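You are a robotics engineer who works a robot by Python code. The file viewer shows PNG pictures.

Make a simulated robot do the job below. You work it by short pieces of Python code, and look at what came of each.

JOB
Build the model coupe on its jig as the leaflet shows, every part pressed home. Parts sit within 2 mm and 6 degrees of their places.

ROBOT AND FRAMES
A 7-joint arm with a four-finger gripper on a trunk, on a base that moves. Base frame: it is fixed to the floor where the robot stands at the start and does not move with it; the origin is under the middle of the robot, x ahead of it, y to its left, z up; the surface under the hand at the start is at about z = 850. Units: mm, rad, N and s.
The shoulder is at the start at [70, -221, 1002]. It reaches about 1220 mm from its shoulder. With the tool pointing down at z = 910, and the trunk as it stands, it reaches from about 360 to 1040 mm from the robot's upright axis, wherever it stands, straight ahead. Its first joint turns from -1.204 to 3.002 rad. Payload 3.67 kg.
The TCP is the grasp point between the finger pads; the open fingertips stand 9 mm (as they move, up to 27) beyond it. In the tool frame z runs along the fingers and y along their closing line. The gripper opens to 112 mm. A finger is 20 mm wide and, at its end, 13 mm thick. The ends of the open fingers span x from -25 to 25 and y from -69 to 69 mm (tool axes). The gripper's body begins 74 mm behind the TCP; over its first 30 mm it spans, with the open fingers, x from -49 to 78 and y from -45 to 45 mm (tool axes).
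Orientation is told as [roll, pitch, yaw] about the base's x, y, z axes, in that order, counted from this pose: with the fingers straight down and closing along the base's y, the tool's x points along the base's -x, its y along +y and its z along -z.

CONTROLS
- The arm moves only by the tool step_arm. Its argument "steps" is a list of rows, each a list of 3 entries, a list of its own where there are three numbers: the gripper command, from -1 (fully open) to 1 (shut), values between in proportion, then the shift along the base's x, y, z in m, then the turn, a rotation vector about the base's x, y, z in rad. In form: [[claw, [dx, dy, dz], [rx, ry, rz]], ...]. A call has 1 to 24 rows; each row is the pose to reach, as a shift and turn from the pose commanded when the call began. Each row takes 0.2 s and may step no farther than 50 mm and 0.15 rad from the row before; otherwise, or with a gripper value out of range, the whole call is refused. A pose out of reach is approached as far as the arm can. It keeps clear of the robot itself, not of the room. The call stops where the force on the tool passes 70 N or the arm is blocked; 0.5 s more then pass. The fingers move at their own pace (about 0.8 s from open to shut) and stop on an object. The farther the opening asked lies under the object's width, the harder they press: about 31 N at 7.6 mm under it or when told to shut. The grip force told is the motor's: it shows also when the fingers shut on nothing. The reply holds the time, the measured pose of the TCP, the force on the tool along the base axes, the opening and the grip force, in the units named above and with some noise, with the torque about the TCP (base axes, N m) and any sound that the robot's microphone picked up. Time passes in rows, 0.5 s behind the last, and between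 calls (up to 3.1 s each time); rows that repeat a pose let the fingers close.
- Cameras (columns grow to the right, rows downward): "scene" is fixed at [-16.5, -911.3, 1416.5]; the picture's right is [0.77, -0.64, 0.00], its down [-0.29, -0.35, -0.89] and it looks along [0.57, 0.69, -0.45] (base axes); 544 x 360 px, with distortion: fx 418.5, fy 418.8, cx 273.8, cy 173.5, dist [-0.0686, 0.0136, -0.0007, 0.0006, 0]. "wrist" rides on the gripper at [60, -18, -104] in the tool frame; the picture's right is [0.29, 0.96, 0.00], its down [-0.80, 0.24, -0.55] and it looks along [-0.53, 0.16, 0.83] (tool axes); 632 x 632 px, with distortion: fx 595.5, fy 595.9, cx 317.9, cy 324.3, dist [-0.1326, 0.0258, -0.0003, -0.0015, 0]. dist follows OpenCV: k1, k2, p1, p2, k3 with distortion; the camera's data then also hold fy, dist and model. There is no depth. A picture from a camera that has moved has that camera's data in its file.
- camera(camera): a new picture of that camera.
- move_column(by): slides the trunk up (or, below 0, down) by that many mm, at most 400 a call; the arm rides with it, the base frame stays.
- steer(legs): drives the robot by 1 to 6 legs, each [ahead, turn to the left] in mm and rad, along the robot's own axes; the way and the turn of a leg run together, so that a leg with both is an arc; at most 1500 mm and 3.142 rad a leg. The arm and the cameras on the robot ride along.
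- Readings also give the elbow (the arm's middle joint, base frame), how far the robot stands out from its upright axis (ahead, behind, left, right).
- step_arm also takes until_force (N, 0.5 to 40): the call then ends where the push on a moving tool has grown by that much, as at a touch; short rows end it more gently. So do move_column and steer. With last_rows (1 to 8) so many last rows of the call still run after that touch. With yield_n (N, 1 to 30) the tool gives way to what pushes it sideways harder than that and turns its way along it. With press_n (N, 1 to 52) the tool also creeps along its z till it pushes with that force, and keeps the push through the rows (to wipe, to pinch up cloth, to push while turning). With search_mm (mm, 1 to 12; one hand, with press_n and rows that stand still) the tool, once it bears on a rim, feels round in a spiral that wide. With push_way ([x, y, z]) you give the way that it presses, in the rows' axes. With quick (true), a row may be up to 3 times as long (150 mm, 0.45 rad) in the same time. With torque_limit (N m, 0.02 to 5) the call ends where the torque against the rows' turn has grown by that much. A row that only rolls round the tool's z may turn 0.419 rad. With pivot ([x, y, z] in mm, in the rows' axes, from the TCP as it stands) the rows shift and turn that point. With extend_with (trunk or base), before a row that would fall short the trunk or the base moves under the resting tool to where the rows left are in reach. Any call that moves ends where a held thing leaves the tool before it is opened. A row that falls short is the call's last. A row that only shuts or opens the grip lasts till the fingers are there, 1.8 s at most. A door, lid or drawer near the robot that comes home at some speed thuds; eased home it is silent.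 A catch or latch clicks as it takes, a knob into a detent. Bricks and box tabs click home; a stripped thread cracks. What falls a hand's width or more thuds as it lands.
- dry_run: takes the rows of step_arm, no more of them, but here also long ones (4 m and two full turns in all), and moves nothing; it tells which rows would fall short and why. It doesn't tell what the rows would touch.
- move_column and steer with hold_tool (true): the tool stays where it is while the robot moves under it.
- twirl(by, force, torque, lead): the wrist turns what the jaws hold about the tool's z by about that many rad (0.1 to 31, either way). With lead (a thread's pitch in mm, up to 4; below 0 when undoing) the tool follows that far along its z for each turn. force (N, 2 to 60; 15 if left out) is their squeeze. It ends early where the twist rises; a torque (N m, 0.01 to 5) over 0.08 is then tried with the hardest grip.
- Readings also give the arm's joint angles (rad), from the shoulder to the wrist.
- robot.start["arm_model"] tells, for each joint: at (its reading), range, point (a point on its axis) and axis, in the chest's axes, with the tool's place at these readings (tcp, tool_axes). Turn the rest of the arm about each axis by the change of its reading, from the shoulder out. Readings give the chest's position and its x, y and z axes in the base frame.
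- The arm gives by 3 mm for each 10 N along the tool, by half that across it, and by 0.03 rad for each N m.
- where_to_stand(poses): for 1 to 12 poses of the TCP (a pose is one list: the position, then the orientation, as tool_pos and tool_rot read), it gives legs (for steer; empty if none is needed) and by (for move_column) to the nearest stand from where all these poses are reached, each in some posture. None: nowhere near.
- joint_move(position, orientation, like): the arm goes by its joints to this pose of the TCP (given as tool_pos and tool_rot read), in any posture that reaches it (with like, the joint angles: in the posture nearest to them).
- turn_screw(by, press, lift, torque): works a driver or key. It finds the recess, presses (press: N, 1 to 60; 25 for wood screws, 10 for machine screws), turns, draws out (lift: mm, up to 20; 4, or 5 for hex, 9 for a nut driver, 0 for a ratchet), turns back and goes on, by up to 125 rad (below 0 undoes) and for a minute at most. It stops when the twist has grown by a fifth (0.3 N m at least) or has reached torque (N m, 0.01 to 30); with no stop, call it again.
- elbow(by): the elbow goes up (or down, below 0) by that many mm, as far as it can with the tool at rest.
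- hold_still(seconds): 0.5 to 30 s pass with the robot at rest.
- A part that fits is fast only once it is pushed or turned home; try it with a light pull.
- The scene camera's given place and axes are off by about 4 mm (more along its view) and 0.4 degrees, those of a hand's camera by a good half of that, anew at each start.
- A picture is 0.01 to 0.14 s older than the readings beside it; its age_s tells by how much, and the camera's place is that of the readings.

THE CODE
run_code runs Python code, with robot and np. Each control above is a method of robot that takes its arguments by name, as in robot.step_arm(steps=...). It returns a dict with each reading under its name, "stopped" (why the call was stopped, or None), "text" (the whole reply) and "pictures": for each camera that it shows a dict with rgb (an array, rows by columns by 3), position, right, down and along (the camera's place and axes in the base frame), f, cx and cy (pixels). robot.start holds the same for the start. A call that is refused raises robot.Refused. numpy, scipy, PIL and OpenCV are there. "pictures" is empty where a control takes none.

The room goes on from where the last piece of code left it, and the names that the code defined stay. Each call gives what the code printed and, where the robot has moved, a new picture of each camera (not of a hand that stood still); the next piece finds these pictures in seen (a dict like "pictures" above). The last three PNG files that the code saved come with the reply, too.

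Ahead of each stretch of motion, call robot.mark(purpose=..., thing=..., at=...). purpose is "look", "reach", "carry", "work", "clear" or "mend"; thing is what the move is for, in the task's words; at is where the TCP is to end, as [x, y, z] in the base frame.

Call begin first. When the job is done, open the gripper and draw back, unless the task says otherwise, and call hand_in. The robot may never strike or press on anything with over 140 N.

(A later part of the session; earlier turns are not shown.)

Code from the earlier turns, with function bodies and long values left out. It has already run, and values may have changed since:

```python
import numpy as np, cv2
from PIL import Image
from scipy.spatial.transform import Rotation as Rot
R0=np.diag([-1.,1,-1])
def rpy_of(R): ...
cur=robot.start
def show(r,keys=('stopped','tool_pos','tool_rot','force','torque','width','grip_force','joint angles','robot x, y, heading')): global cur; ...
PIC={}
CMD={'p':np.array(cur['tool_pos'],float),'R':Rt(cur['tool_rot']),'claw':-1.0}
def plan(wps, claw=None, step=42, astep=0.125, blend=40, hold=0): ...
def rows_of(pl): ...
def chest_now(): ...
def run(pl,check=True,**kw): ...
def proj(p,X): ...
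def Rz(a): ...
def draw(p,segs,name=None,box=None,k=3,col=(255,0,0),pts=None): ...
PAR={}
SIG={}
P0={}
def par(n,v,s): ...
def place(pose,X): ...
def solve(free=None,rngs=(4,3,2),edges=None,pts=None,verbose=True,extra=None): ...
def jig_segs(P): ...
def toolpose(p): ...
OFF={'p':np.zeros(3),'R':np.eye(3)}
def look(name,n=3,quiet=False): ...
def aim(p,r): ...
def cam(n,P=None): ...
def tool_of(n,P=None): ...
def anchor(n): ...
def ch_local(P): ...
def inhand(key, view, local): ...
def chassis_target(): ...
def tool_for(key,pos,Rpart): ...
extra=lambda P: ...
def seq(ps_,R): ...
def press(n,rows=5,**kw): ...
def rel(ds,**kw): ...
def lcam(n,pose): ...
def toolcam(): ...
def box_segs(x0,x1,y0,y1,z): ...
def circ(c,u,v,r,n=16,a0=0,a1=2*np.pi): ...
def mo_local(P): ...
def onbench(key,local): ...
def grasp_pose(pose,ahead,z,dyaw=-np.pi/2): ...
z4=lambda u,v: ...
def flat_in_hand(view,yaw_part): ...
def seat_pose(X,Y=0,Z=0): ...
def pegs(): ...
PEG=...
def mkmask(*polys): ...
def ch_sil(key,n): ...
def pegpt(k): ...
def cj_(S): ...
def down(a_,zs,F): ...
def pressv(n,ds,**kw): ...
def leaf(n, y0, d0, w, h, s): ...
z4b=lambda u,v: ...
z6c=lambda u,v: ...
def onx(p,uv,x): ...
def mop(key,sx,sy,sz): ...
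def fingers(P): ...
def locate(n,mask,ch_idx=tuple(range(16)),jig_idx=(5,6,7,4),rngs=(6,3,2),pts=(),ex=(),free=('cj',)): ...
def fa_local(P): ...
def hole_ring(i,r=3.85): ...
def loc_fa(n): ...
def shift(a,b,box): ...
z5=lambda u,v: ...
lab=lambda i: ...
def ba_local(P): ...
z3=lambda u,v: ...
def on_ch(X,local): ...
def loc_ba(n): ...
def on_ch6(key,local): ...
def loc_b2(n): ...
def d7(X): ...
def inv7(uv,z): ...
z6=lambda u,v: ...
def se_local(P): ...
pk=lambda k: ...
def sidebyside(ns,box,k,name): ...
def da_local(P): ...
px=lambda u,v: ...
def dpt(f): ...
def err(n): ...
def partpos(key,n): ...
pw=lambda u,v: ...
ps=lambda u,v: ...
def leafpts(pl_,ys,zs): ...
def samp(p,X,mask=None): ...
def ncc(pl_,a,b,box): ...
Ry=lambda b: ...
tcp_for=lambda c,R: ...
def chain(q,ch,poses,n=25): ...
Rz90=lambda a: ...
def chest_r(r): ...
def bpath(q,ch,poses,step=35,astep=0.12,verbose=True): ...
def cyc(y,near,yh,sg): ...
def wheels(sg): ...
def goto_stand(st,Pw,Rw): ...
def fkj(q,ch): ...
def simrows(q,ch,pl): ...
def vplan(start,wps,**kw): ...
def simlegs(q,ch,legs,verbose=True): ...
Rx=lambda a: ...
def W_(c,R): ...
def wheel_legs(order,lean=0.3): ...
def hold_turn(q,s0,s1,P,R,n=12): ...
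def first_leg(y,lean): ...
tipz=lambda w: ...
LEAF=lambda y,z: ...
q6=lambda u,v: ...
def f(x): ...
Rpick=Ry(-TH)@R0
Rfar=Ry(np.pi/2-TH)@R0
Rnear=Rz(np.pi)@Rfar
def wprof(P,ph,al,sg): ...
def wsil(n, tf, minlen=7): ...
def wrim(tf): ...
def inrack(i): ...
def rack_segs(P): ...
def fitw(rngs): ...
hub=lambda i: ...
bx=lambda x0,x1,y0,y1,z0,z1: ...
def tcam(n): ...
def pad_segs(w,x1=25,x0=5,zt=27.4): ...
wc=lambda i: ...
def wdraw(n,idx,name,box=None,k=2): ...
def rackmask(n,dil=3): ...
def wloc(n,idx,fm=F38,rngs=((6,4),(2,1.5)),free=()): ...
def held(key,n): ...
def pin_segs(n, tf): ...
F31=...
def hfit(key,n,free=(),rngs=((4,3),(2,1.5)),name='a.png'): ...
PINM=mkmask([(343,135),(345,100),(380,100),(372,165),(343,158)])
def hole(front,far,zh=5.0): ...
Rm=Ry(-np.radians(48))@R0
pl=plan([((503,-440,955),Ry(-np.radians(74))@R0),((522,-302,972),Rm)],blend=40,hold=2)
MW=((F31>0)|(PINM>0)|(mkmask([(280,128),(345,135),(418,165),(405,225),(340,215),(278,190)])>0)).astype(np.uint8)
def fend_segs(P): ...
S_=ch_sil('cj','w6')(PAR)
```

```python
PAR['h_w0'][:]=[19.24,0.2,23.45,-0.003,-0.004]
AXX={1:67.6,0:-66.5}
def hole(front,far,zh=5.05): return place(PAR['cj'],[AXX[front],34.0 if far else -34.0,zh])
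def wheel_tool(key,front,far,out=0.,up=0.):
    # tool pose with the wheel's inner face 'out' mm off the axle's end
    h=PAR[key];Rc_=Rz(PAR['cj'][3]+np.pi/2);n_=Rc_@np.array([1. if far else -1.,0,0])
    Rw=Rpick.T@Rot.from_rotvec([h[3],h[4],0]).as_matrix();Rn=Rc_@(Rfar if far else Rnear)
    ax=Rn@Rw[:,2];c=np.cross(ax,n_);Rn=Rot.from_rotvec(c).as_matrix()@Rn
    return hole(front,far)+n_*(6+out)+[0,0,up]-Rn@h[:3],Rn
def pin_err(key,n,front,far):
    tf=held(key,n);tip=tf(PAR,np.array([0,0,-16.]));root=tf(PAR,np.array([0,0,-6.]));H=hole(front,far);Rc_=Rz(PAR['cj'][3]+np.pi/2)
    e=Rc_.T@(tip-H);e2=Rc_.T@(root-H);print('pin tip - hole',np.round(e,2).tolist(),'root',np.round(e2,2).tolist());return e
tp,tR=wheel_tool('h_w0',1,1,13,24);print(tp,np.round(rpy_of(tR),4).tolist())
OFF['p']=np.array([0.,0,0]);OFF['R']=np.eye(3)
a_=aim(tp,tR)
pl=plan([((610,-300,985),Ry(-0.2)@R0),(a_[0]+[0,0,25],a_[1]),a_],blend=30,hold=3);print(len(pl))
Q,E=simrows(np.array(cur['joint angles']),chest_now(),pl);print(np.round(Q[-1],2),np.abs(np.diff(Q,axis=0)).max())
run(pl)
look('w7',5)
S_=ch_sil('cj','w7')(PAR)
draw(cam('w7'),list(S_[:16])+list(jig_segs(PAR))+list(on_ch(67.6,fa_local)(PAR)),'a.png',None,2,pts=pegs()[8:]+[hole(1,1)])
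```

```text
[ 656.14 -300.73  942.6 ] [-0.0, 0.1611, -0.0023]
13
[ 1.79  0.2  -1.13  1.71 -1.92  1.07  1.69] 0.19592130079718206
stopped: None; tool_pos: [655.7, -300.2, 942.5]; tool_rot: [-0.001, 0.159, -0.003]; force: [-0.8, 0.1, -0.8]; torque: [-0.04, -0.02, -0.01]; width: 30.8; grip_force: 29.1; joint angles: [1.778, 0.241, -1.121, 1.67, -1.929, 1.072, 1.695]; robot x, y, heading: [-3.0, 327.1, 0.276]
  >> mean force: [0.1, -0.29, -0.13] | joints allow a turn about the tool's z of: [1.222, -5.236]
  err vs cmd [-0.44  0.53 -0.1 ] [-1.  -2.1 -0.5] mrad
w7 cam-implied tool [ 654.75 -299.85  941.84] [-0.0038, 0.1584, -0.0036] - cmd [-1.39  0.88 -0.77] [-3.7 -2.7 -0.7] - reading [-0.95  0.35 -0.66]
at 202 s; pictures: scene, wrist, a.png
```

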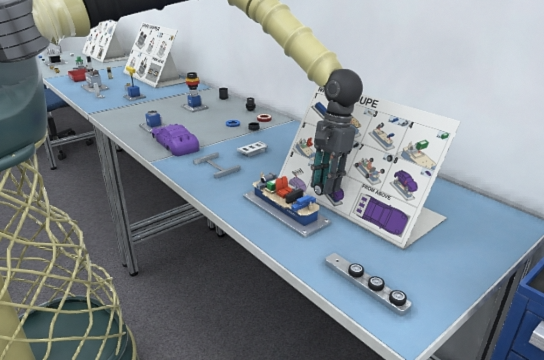

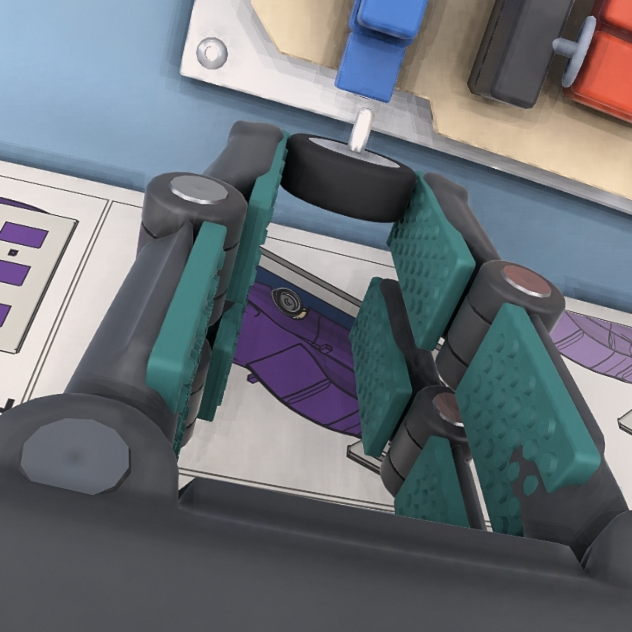

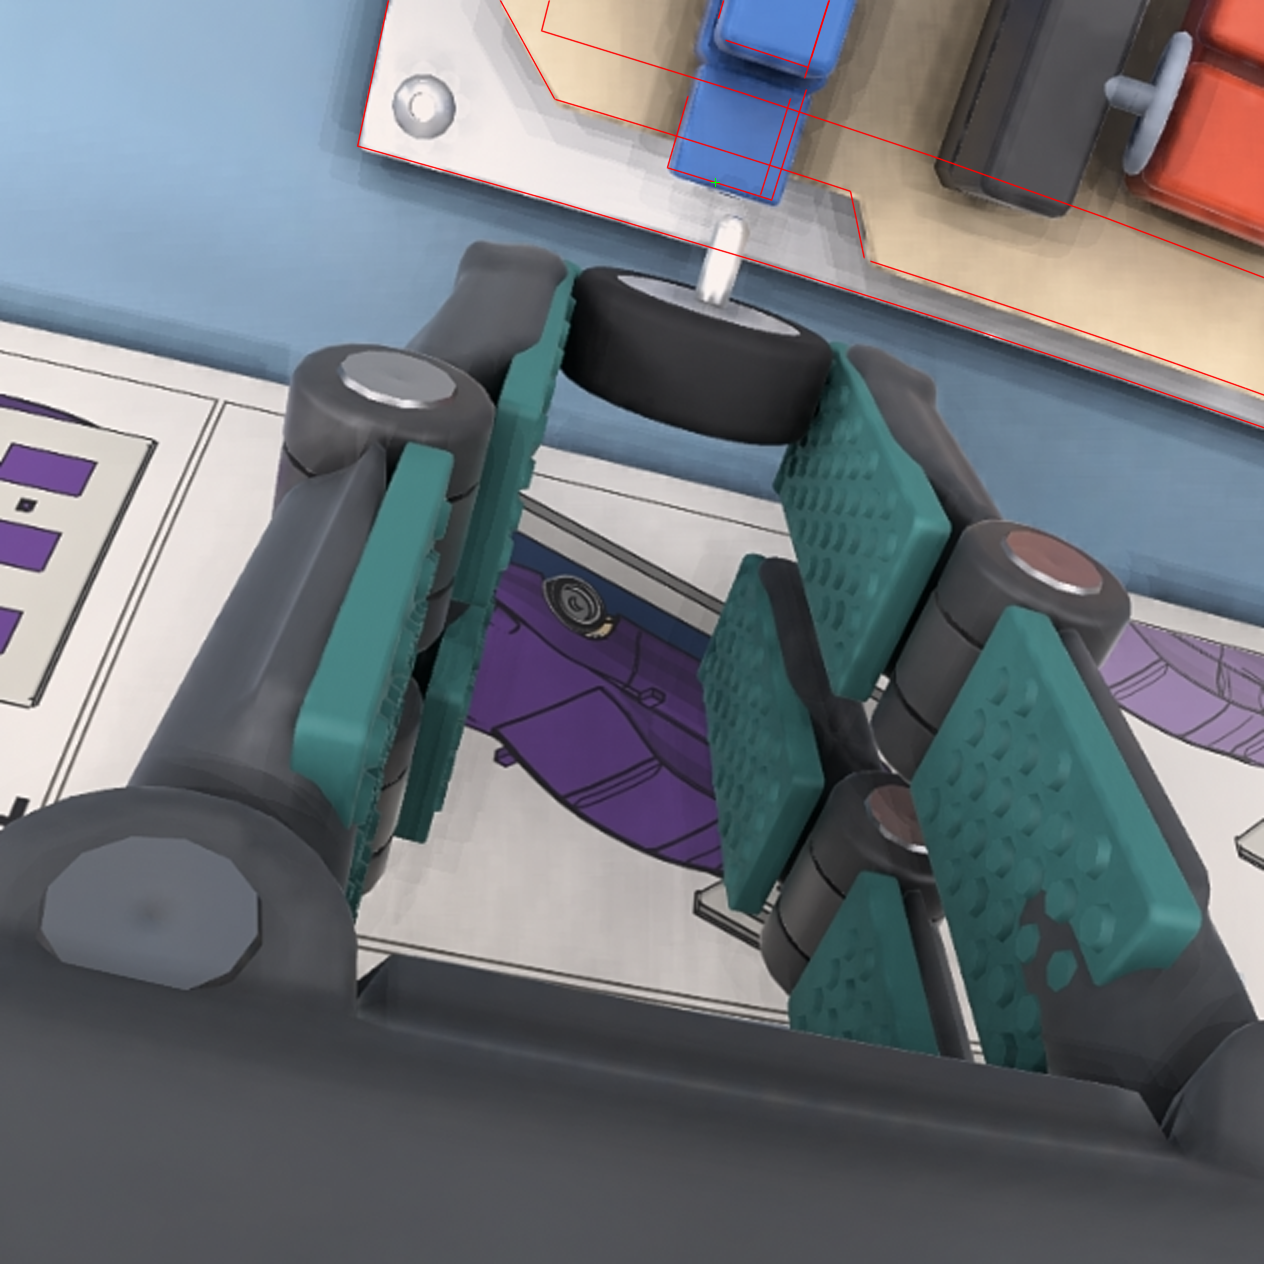

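```python
def stub_segs(n,front,far):
    c=lcam(n,PAR['cj'])['position'];X=AXX[front];s=1 if far else -1;w=6.95;h=10.05;L=33.9;y0=23.5 if front else 25
    def f(P):
        A=lambda *a:np.array(a,float);S=[(A(X-w+1,s*L,h if s*c[1]<L else 0),A(X+w-1,s*L,h if s*c[1]<L else 0))]
        for sx in (-1,1):
            z=0.1 if sx*(c[0]-X)>w else h
            S.append((A(X+sx*w,s*(L-0.7),z),A(X+sx*w,s*(y0 if z>1 else 30.3),z)))
        return place(P['cj'],np.array(S))
    return f
def wlocate(n,key,front,far,rngs=(5,3,2),name='a.png',ex=()):
    ch_idx={(1,1):(3,4,5,6),(0,1):(0,1,2,3),(1,0):(8,9,10,11),(0,0):(11,12,13,14)}[(front,far)]
    X=AXX[front];s=1 if far else -1
    blk=np.array([[X+a,s*b,z] for a in (-8.5,8.5) for b in (15,35.5) for z in (-4,11)]);uv=proj(cam(n),place(PAR['cj'],blk))
    m=MW.copy();cv2.fillConvexPoly(m,cv2.convexHull(uv.round().astype(np.int32)),1)
    mj=m.copy();ol=place(PAR['cj'],np.array(ch_local(PAR))[:16].reshape(-1,3));p=cam(n)
    pts_=np.vstack([np.linspace(a,b,12) for a,b in ol.reshape(-1,2,3)]);d=(pts_-p['position'])@p['along']/np.linalg.norm(pts_-p['position'],axis=1)
    cv2.fillPoly(mj,[proj(p,pts_[d>0.6]).round().astype(np.int32)],1);mj=cv2.dilate(mj,np.ones((7,7),np.uint8))
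    E=[(n,ch_sil('cj',n),list(ch_idx),m),(n,jig_segs,[4 if front else 6,7 if far else 5],mj),(n,stub_segs(n,front,far),[0,1,2],MW,1.5)]+list(ex)
    solve(free=['e_'+n],rngs=rngs,edges=E,pts=[]);anchor(n)
    print('  vs reading',tool_of(n)[0]-PIC[n]['reading'][0],'vs cam',tool_of(n)[0]-toolpose(PIC[n])[0])
    if name: draw(cam(n),list(E[0][1](PAR)[:16])+list(jig_segs(PAR)[4:])+list(E[2][1](PAR))+list(pin_segs(n,held(key,n))(PAR)),name,(150,0,632,260),3)
    return pin_err(key,n,front,far)
hfit('h_w0','w7',name=None)
wlocate('w7','h_w0',1,1)
```

```text
edges [('w7', 59, 0.33), ('w7', 9, 0.12), ('w7', 23, 0.31)]
h_w0 [19.17, 0.14, 23.23, 0.0, -0.02] +- [0.067, 0.041, 0.213, 0.001, 0.002]
h_w0 [19.169, 0.135, 23.23, 0.001, -0.02]
edges [('w7', 118, 0.63), ('w7', 157, 0.66), ('w7', 28, 0.22)]
anchor w7 [ 654.81 -300.81  940.24] [-0.0016, 0.1567, -0.0033] off [-1.34 -0.08 -2.37]
  vs reading [-0.89 -0.61 -2.26] vs cam [ 0.06 -0.96 -1.6 ]
pin tip - hole [1.86, -0.08, 21.42] root [11.86, -0.13, 21.62]
at 202 s; pictures: a.png
```

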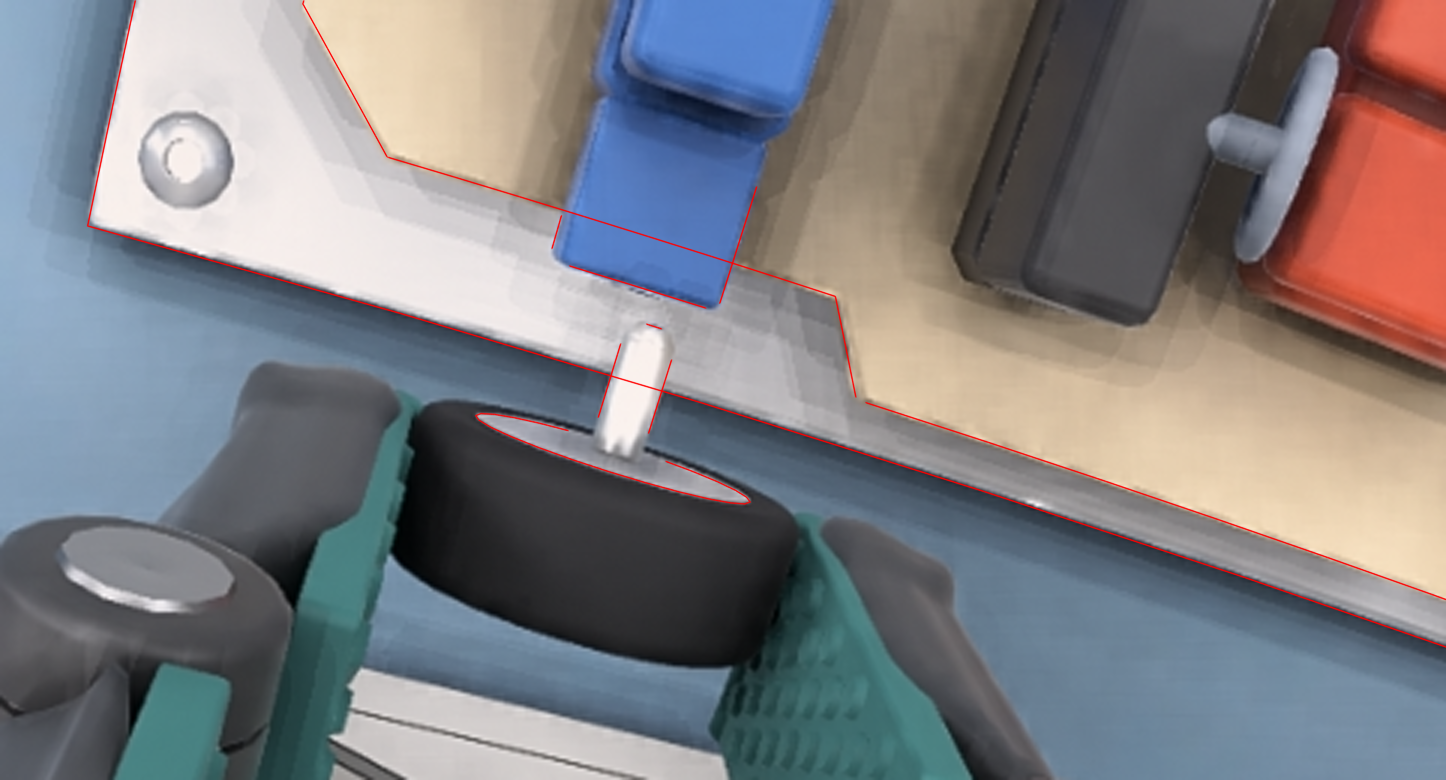

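```python
print(SIG['cj'],P0['cj'],PAR['cj']); print(PAR['chs'],PAR['jigs'])
cj0=PAR['cj'].copy()
par('cj',cj0,[0.35,0.35,0.01,0.003])
def wedges(n,front,far):
    ch_idx={(1,1):(3,4,5,6),(0,1):(0,1,2,3),(1,0):(8,9,10,11),(0,0):(11,12,13,14)}[(front,far)]
    X=AXX[front];s=1 if far else -1
    blk=np.array([[X+a,s*b,z] for a in (-8.5,8.5) for b in (15,35.5) for z in (-4,11)]);uv=proj(cam(n),place(PAR['cj'],blk))
    m=MW.copy();cv2.fillConvexPoly(m,cv2.convexHull(uv.round().astype(np.int32)),1)
    mj=m.copy();ol=place(PAR['cj'],np.array(ch_local(PAR))[:16].reshape(-1,3));p=cam(n)
    pts_=np.vstack([np.linspace(a,b,12) for a,b in ol.reshape(-1,2,3)]);d=(pts_-p['position'])@p['along']/np.linalg.norm(pts_-p['position'],axis=1)
    cv2.fillPoly(mj,[proj(p,pts_[d>0.6]).round().astype(np.int32)],1);mj=cv2.dilate(mj,np.ones((7,7),np.uint8))
    return [(n,ch_sil('cj',n),[i],m) for i in ch_idx]+[(n,jig_segs,[i],mj) for i in (4 if front else 6,7 if far else 5)]+[(n,stub_segs(n,front,far),[i],MW,1.5) for i in range(3)]
PAR['e_w7'][:]=0
solve(free=['e_w7','cj'],rngs=(5,3,2),edges=wedges('w7',1,1),pts=[],verbose=2)
print(tool_of('w7')[0]-PIC['w7']['reading'][0],PAR['cj']-cj0);pin_err('h_w0','w7',1,1)
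```

```text
[0.35 0.35 0.1  0.  ] [ 580.46 -232.68  893.4    -1.57] [ 580.35 -232.92  893.49   -1.57]
[100.25  24.01 -94.39  29.84 -47.39 -42.37  37.81  43.34  48.24  90.29  19.85] [ 94.33  21.92 119.79  44.85 -32.06  98.5 ]
edges [('w7', 64, 0.16), ('w7', 11, 1.03), ('w7', 14, 0.34), ('w7', 18, 0.84), ('w7', 25, 0.14), ('w7', 131, 0.07), ('w7', 12, 0.17), ('w7', 13, 0.21), ('w7', 3, 0.02)]
e_w7 [-0.27, -0.78, 1.0, -0.5, 0.15, 0.26] +- [0.226, 0.236, 0.302, 1.05, 1.016, 0.846]
cj [580.6612, -232.4928, 893.4941, -1.5685] +- [0.091, 0.117, 0.01, 0.001]
[-0.5  -0.23 -1.44] [0.32 0.42 0.   0.  ]
pin tip - hole [1.78, -0.22, 22.33] root [11.78, -0.28, 22.51]
at 202 s; pictures: none, as the robot has not moved
```

```python
PAR['h_w0'][:]=[19.22,0.17,23.4,-0.001,-0.008]
anchor('w7');OFF['p'][2]+=0.3
tp,tR=wheel_tool('h_w0',1,1,12.5,0);a_=aim(tp,tR);print(a_[0]-CMD['p'])
r=run(seq([a_[0]+[0,0,z] for z in (14,5,1,0,0)],a_[1]),check=False,until_force=6)
look('w8',5)
def wlocate(n,key,front,far,rngs=(5,3,2),name='a.png',free=('cj',)):
    par('cj',PAR['cj'].copy(),[0.15,0.15,0.01,0.001])
    E=wedges(n,front,far);solve(free=['e_'+n]+list(free),rngs=rngs,edges=E,pts=[]);anchor(n)
    print('  vs reading',tool_of(n)[0]-PIC[n]['reading'][0],'vs cam',tool_of(n)[0]-toolpose(PIC[n])[0])
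    if name: draw(cam(n),list(E[0][1](PAR)[:16])+list(jig_segs(PAR)[4:])+list(E[-1][1](PAR))+list(pin_segs(n,held(key,n))(PAR)),name,(130,0,632,260),3)
    return pin_err(key,n,front,far)
wlocate('w8','h_w0',1,1)
```

```text
anchor w7 [ 655.2  -300.43  941.06] [-0.0028, 0.1591, -0.0032] off [-0.94  0.3  -1.54]
[  0.92   0.32 -22.9 ]
stopped: None; tool_pos: [656.1, -300.8, 919.6]; tool_rot: [0.002, 0.167, -0.005]; force: [-0.3, 0.6, -0.1]; torque: [-0.03, -0.02, 0.0]; width: 30.8; grip_force: 29.5; joint angles: [1.747, 0.253, -1.098, 1.646, -1.915, 1.065, 1.702]; robot x, y, heading: [-3.0, 327.1, 0.276]
  >> joints allow a turn about the tool's z of: [1.222, -5.236]
  err vs cmd [-0.97 -0.39 -0.11] [-0.7 -0.  -7.1] mrad
w8 cam-implied tool [ 655.09 -299.85  919.54] [0.0034, 0.166, -0.0025] - cmd [-1.98  0.56 -0.17] [ 0.6 -1.  -4.8] - reading [-1.01  0.95 -0.06]
edges [('w8', 50, 0.21), ('w8', 12, 1.49), ('w8', 15, 0.14), ('w8', 14, 0.54), ('w8', 25, 0.12), ('w8', 132, 0.15), ('w8', 18, 0.37), ('w8', 15, 0.05), ('w8', 4, 0.1)]
cj [580.694, -232.589, 893.4947, -1.5684] +- [0.072, 0.09, 0.01, 0.001]
anchor w8 [ 656.18 -301.09  918.3 ] [0.0013, 0.1666, -0.0032] off [-0.88 -0.68 -1.4 ]
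  vs reading [ 0.08 -0.29 -1.3 ] vs cam [ 1.09 -1.24 -1.23]
pin tip - hole [2.49, -0.68, -0.1] root [12.49, -0.72, -0.12]
at 204 s; pictures: scene, wrist, a.png
```

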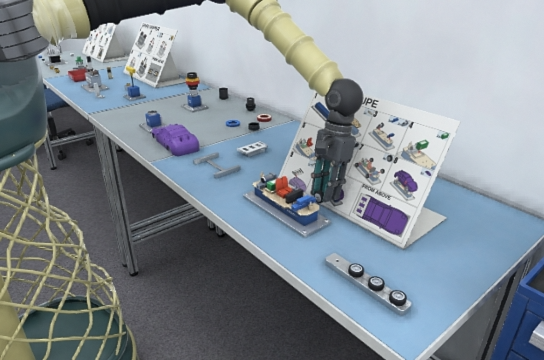

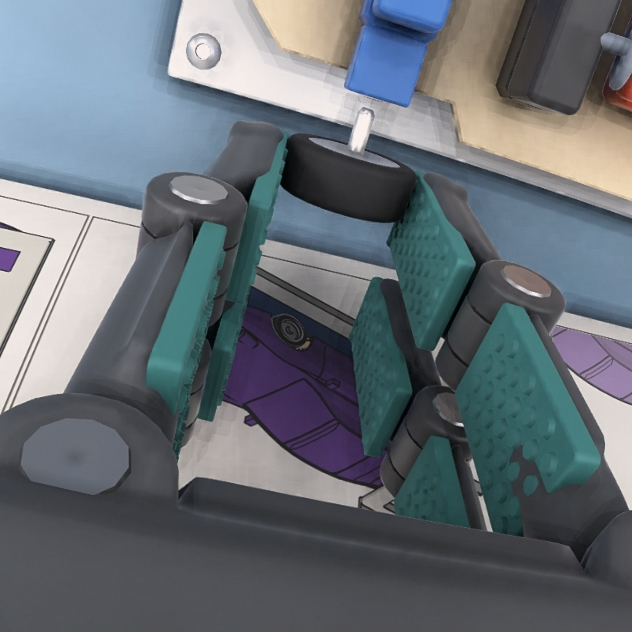

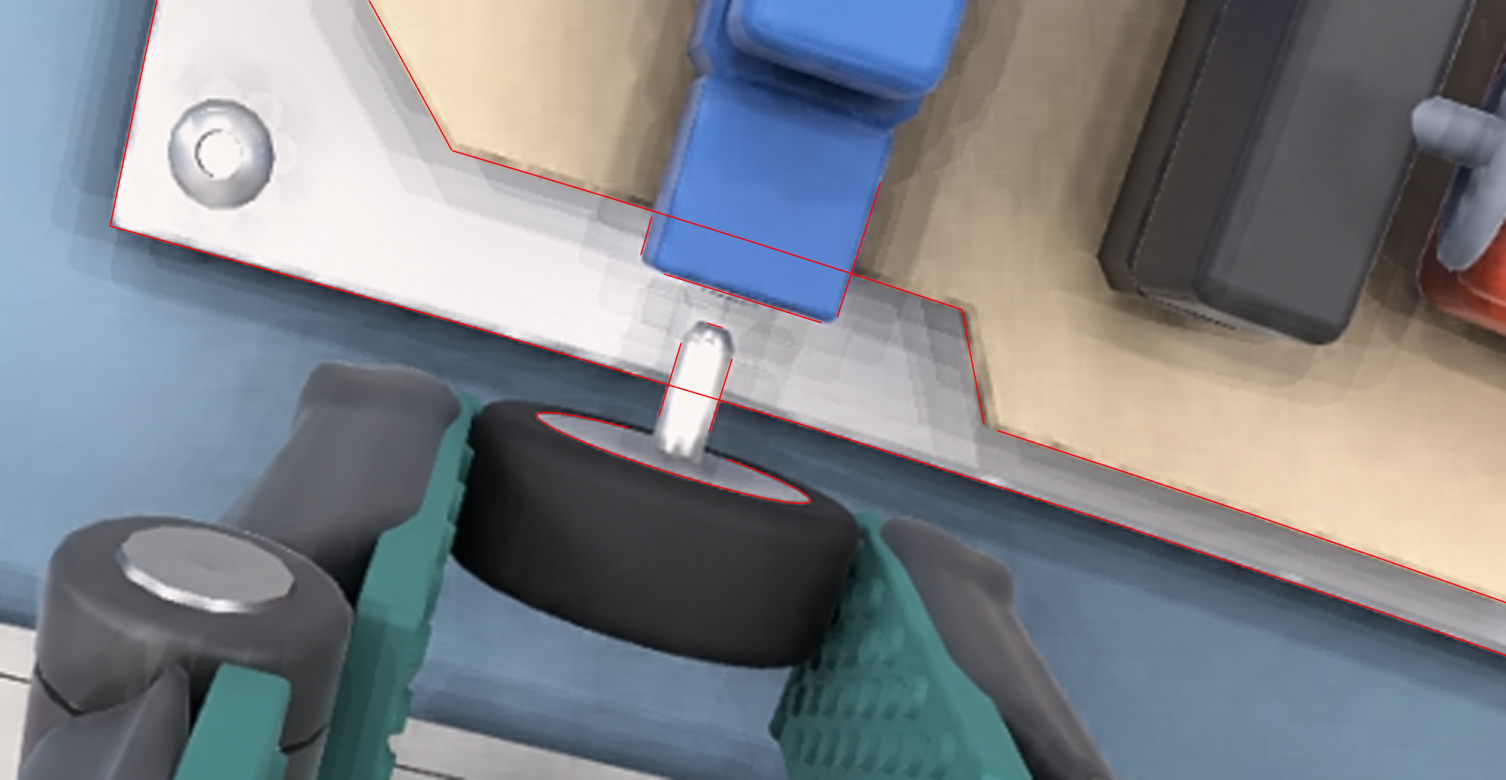

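```python
tp,tR=wheel_tool('h_w0',1,1,0,0);a_=aim(tp,tR)
robot.mark(purpose='work',thing='wheel',at=[float(x) for x in tp])
def pushin(a_,sgn,outs,F,dz=0):
    pl=seq([a_[0]+[sgn*o,0,dz] for o in outs],CMD['R']);r=robot.step_arm(steps=rows_of(pl),until_force=F);show(r)
    CMD['p']=pl[-1][1].copy()
    if r['stopped']: CMD['p'][0]=r['tool_pos'][0]-OFF['p'][0]
    return r
r=pushin(a_,1,[11.5,10,8.5,7,5,3,1,-1,-3],7,-0.2)
look('w9',4)
wlocate('w9','h_w0',1,1)
```

```text
stopped: None; tool_pos: [644.1, -298.7, 919.3]; tool_rot: [0.004, 0.162, 0.0]; force: [3.9, -3.0, 0.7]; torque: [-0.07, -0.13, 0.18]; width: 30.8; grip_force: 29.2; joint angles: [1.756, 0.25, -1.096, 1.681, -1.902, 1.049, 1.667]; robot x, y, heading: [-3.0, 327.1, 0.276]
  >> joints allow a turn about the tool's z of: [1.396, -5.236] | heard: snap
w9 cam-implied tool [ 643.14 -300.74  918.5 ] [0.0006, 0.1633, 0.0001] - cmd [ 1.6  -1.19 -1.17] [-2.2 -3.7 -1.8] - reading [-0.96 -2.04 -0.8 ]
edges [('w9', 50, 0.45), ('w9', 6, 0.17), ('w9', 32, 1.15), ('w9', 21, 1.3), ('w9', 40, 0.12), ('w9', 65, 0.19), ('w9', 13, 0.26), ('w9', 3, 0.5)]
cj [580.2197, -232.3491, 893.4946, -1.5705] +- [0.075, 0.095, 0.01, 0.001]
anchor w9 [ 643.69 -299.99  918.07] [0.0013, 0.1639, 0.0017] off [ 2.14 -0.44 -1.6 ]
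  vs reading [-0.41 -1.29 -1.23] vs cam [ 0.55  0.75 -0.43]
pin tip - hole [-9.34, 0.07, -0.45] root [0.66, 0.09, -0.43]
at 206 s; pictures: scene, wrist, a.png
```

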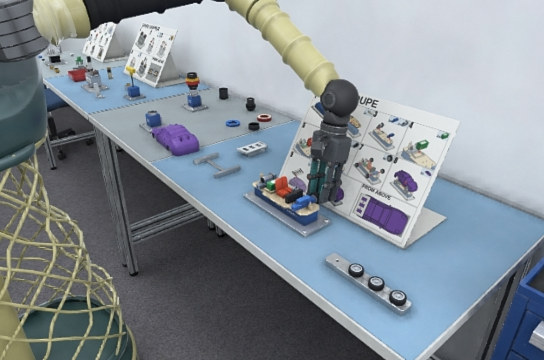

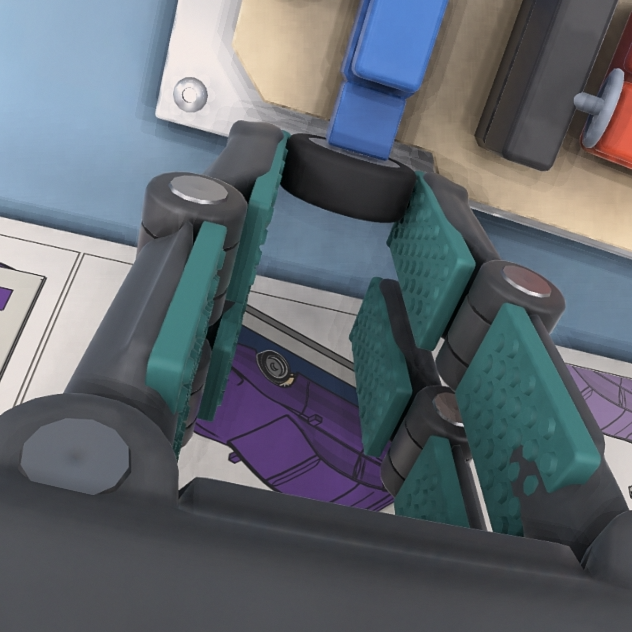

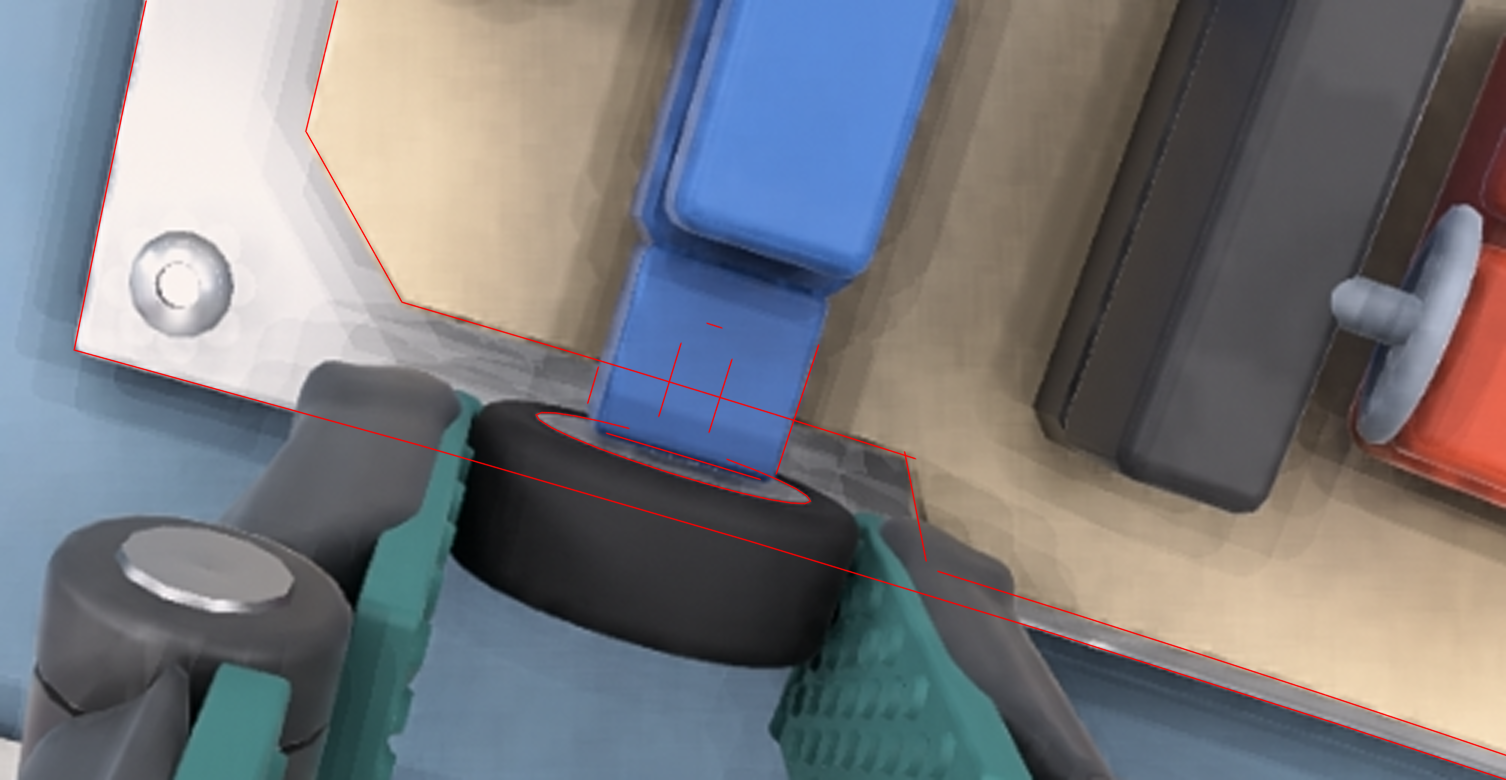

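```python
r=rel([[-2,-0.8,0],[-3.5,-0.8,0],[-3.5,-0.8,0]])
look('w10',3,True)
r=rel([[5,0,0],[9,0,0],[9,0,0],[9,0,0]])
look('w11',3,True)
sidebyside(['w9','w10','w11'],(260,60,460,240),3,'a.png')
```

```text
stopped: None; tool_pos: [643.7, -299.0, 919.7]; tool_rot: [0.001, 0.157, 0.0]; force: [10.5, -3.1, -0.9]; torque: [-0.05, -0.25, 0.06]; width: 30.8; grip_force: 29.0; joint angles: [1.759, 0.251, -1.098, 1.688, -1.897, 1.047, 1.658]; robot x, y, heading: [-3.0, 327.1, 0.276]
  >> joints allow a turn about the tool's z of: [1.396, -5.236]
stopped: None; tool_pos: [647.0, -299.7, 918.9]; tool_rot: [0.004, 0.171, 0.001]; force: [-0.6, -0.1, -0.1]; torque: [0.03, 0.07, -0.01]; width: 30.8; grip_force: 29.0; joint angles: [1.747, 0.25, -1.1, 1.665, -1.911, 1.061, 1.682]; robot x, y, heading: [-3.1, 327.1, 0.276]
  >> mean force: [-0.41, 0.24, 1.36] | joints allow a turn about the tool's z of: [1.396, -5.236] | heard: pop
at 207 s; pictures: scene, wrist, a.png
```

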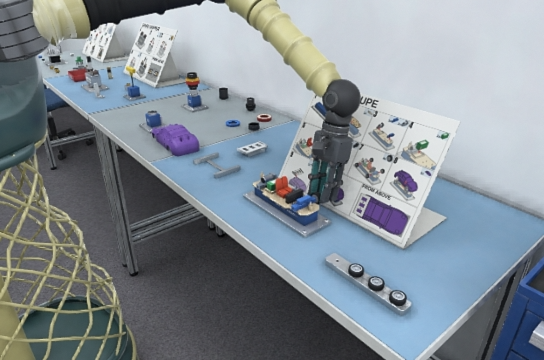

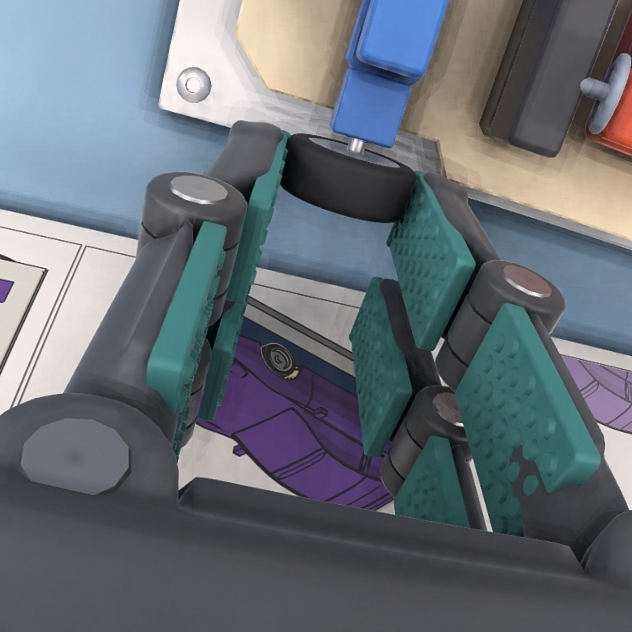

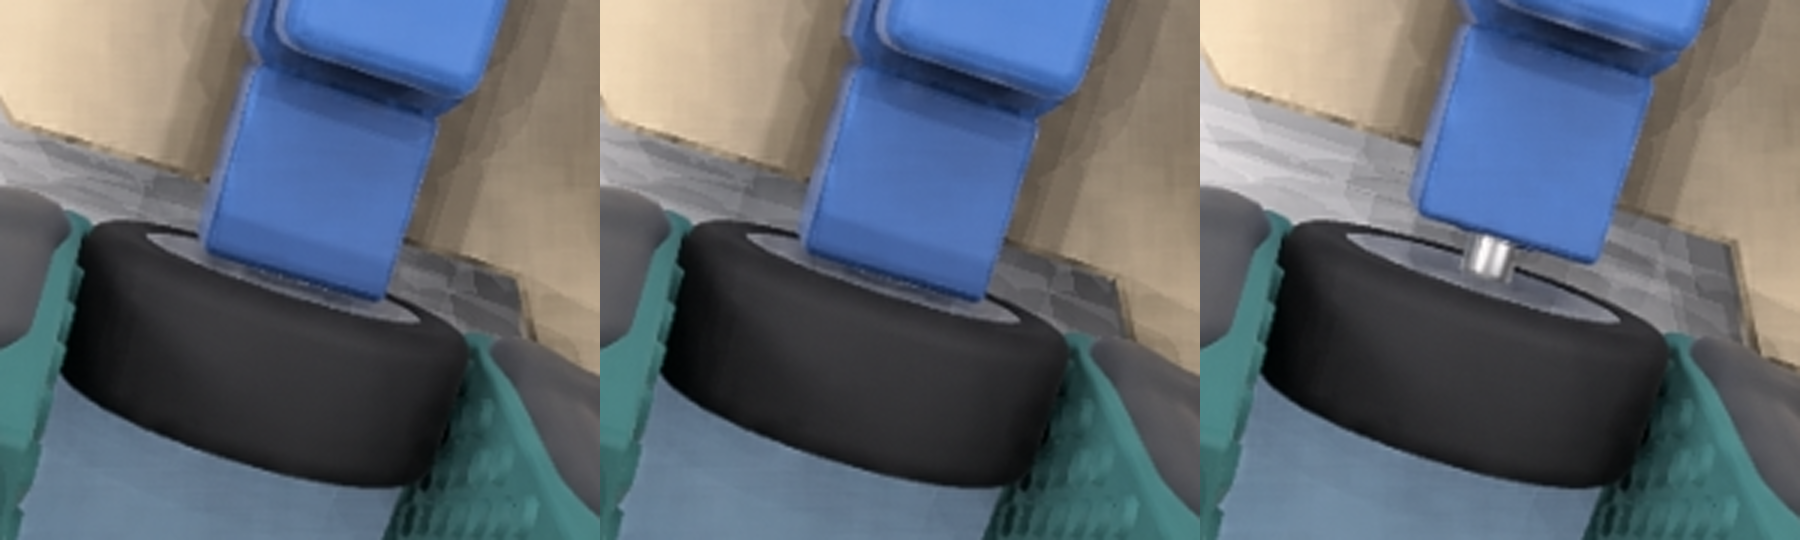

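```python
robot.mark(purpose='mend',thing='wheel',at=[float(x) for x in tp])
r=rel([[3,0,0],[5.5,0,0],[5.5,0,0]])
r=rel([[-3,0,0],[-6,0,0],[-8,0,0],[-10,0,0],[-12,0,0]])
r=rel([[-2.5,0,0],[-5.5,0,0],[-5.5,0,0],[-5.5,0,0]])
look('w12',3,True)
sidebyside(['w9','w10','w12'],(300,100,420,190),5,'a.png')
```

```text
stopped: None; tool_pos: [653.7, -299.2, 919.7]; tool_rot: [0.003, 0.169, -0.001]; force: [0.6, -0.4, -1.2]; torque: [-0.01, 0.0, -0.03]; width: 30.8; grip_force: 30.0; joint angles: [1.745, 0.25, -1.1, 1.655, -1.911, 1.066, 1.693]; robot x, y, heading: [-3.0, 327.1, 0.276]
  >> joints allow a turn about the tool's z of: [1.222, -5.236]
stopped: None; tool_pos: [644.4, -301.0, 919.9]; tool_rot: [0.004, 0.162, -0.001]; force: [4.0, -0.7, -0.8]; torque: [0.0, -0.21, -0.03]; width: 30.8; grip_force: 29.4; joint angles: [1.758, 0.257, -1.091, 1.679, -1.906, 1.045, 1.669]; robot x, y, heading: [-3.0, 327.1, 0.276]
  >> joints allow a turn about the tool's z of: [1.396, -5.236] | heard: snap
stopped: None; tool_pos: [642.8, -299.5, 920.5]; tool_rot: [0.001, 0.151, 0.0]; force: [18.6, -2.5, 0.4]; torque: [0.0, -0.45, -0.05]; width: 30.8; grip_force: 29.6; joint angles: [1.766, 0.255, -1.091, 1.691, -1.894, 1.037, 1.651]; robot x, y, heading: [-2.9, 327.1, 0.276]
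  >> mean force: [17.99, -3.73, 0.08] | joints allow a turn about the tool's z of: [1.396, -5.236]
at 210 s; pictures: scene, wrist, a.png
```

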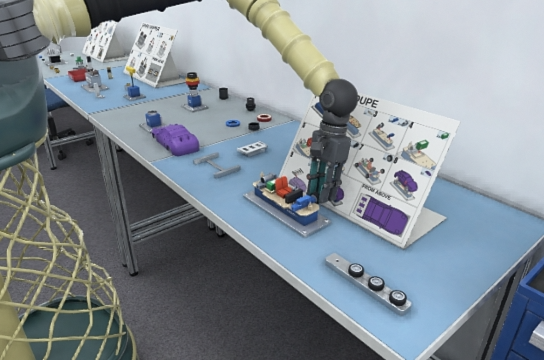

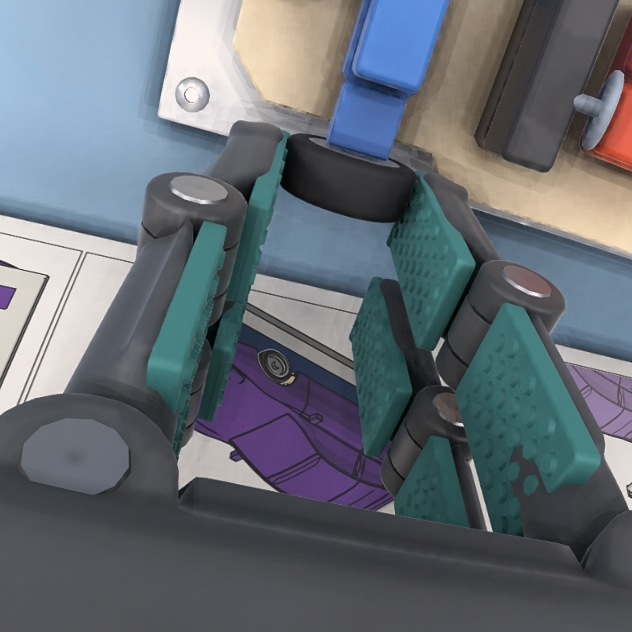

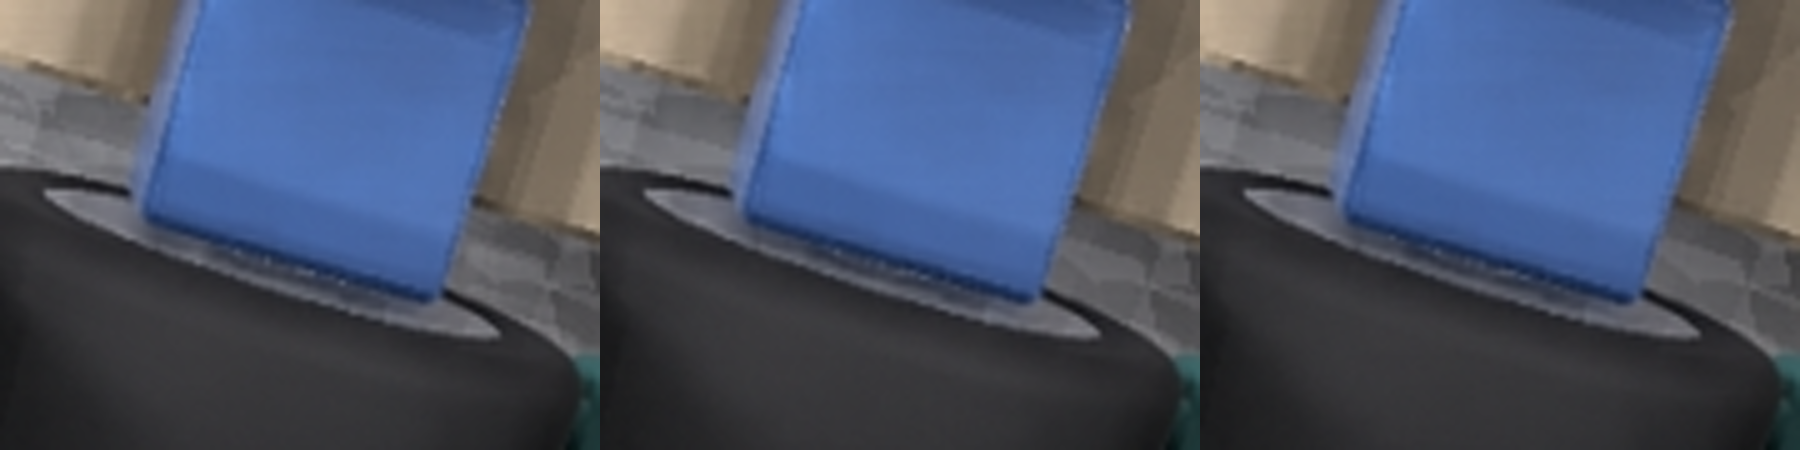

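```python
robot.mark(purpose='work',thing='wheel',at=[float(x) for x in tp])
r=rel([[3.5,0,0],[6,0,0],[7.2,0,0],[7.2,0,0],[7.2,0,0]])
if r['mean force'][0]>-1.2:
    d=min(1.6,(r['mean force'][0]+2.0)/2.5+0.3)
    r=rel([[d,0,0]]*3)
look('w13',3,True)
sidebyside(['w12','w13'],(300,100,420,190),5,'a.png')
```

```text
stopped: None; tool_pos: [645.1, -300.8, 918.8]; tool_rot: [0.005, 0.165, -0.003]; force: [2.8, 2.4, 1.0]; torque: [0.05, -0.09, -0.08]; width: 30.8; grip_force: 29.7; joint angles: [1.756, 0.257, -1.093, 1.676, -1.906, 1.049, 1.672]; robot x, y, heading: [-3.1, 327.1, 0.276]
  >> mean force: [3.88, 3.09, 0.75] | joints allow a turn about the tool's z of: [1.396, -5.236]
stopped: None; tool_pos: [645.4, -300.9, 918.7]; tool_rot: [0.005, 0.167, -0.003]; force: [-1.5, 1.7, -0.9]; torque: [0.01, -0.06, -0.07]; width: 30.8; grip_force: 29.1; joint angles: [1.754, 0.255, -1.093, 1.674, -1.908, 1.051, 1.674]; robot x, y, heading: [-3.1, 327.1, 0.276]
  >> mean force: [0.0, 2.9, -1.0] | joints allow a turn about the tool's z of: [1.396, -5.236]
at 212 s; pictures: scene, wrist, a.png
```

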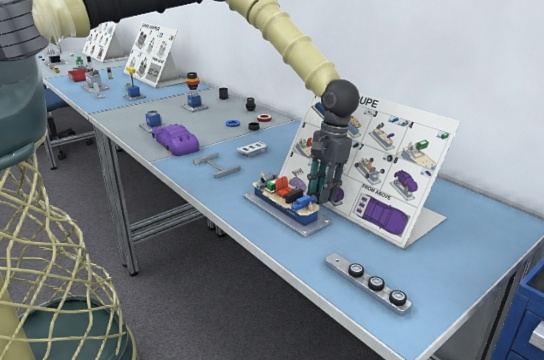

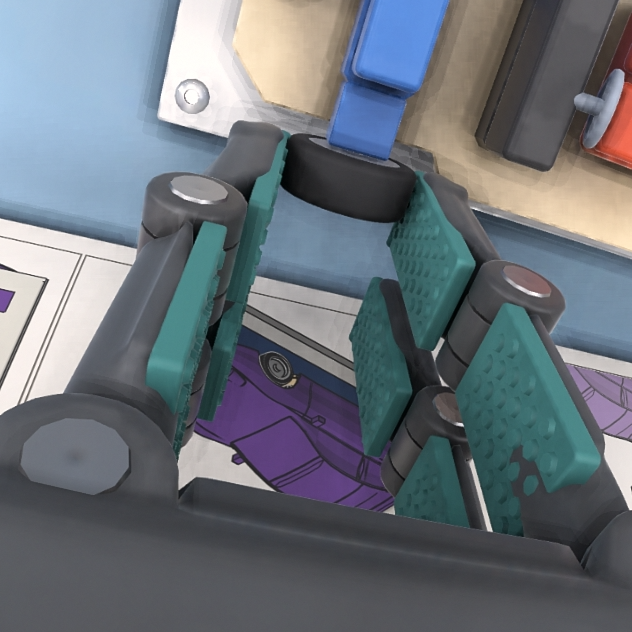

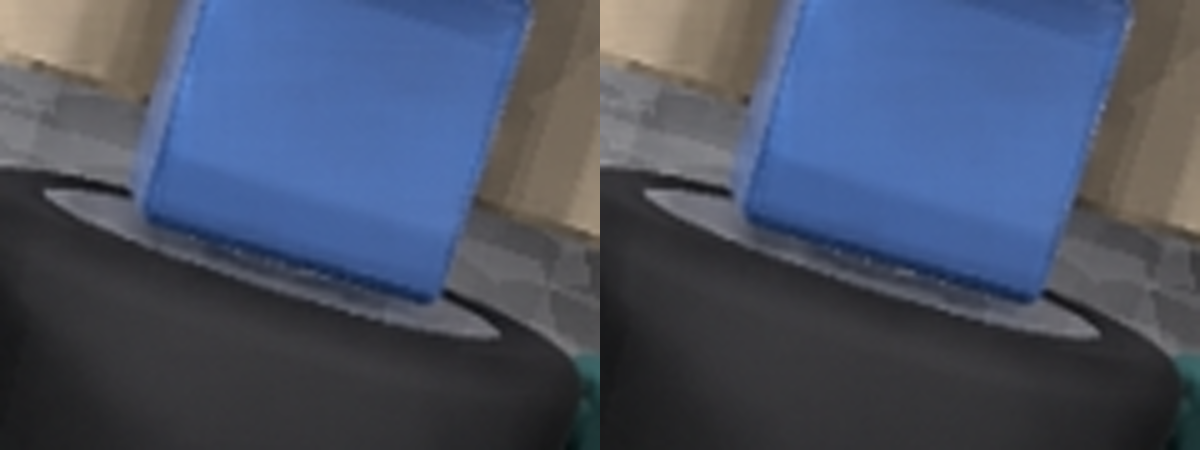

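```python
r=rel([[1.0,0.5,0]]*4)
look('w14',3,True)
sidebyside(['w12','w14'],(300,100,420,190),5,'a.png')
```

```text
stopped: None; tool_pos: [644.1, -300.2, 920.4]; tool_rot: [0.005, 0.169, -0.001]; force: [-1.8, 0.4, -2.0]; torque: [0.03, -0.03, 0.04]; width: 30.8; grip_force: 29.3; joint angles: [1.752, 0.255, -1.093, 1.672, -1.909, 1.051, 1.674]; robot x, y, heading: [-3.0, 327.1, 0.276]
  >> mean force: [-1.67, 0.9, -1.42] | joints allow a turn about the tool's z of: [1.396, -5.236]
at 213 s; pictures: scene, wrist, a.png
```

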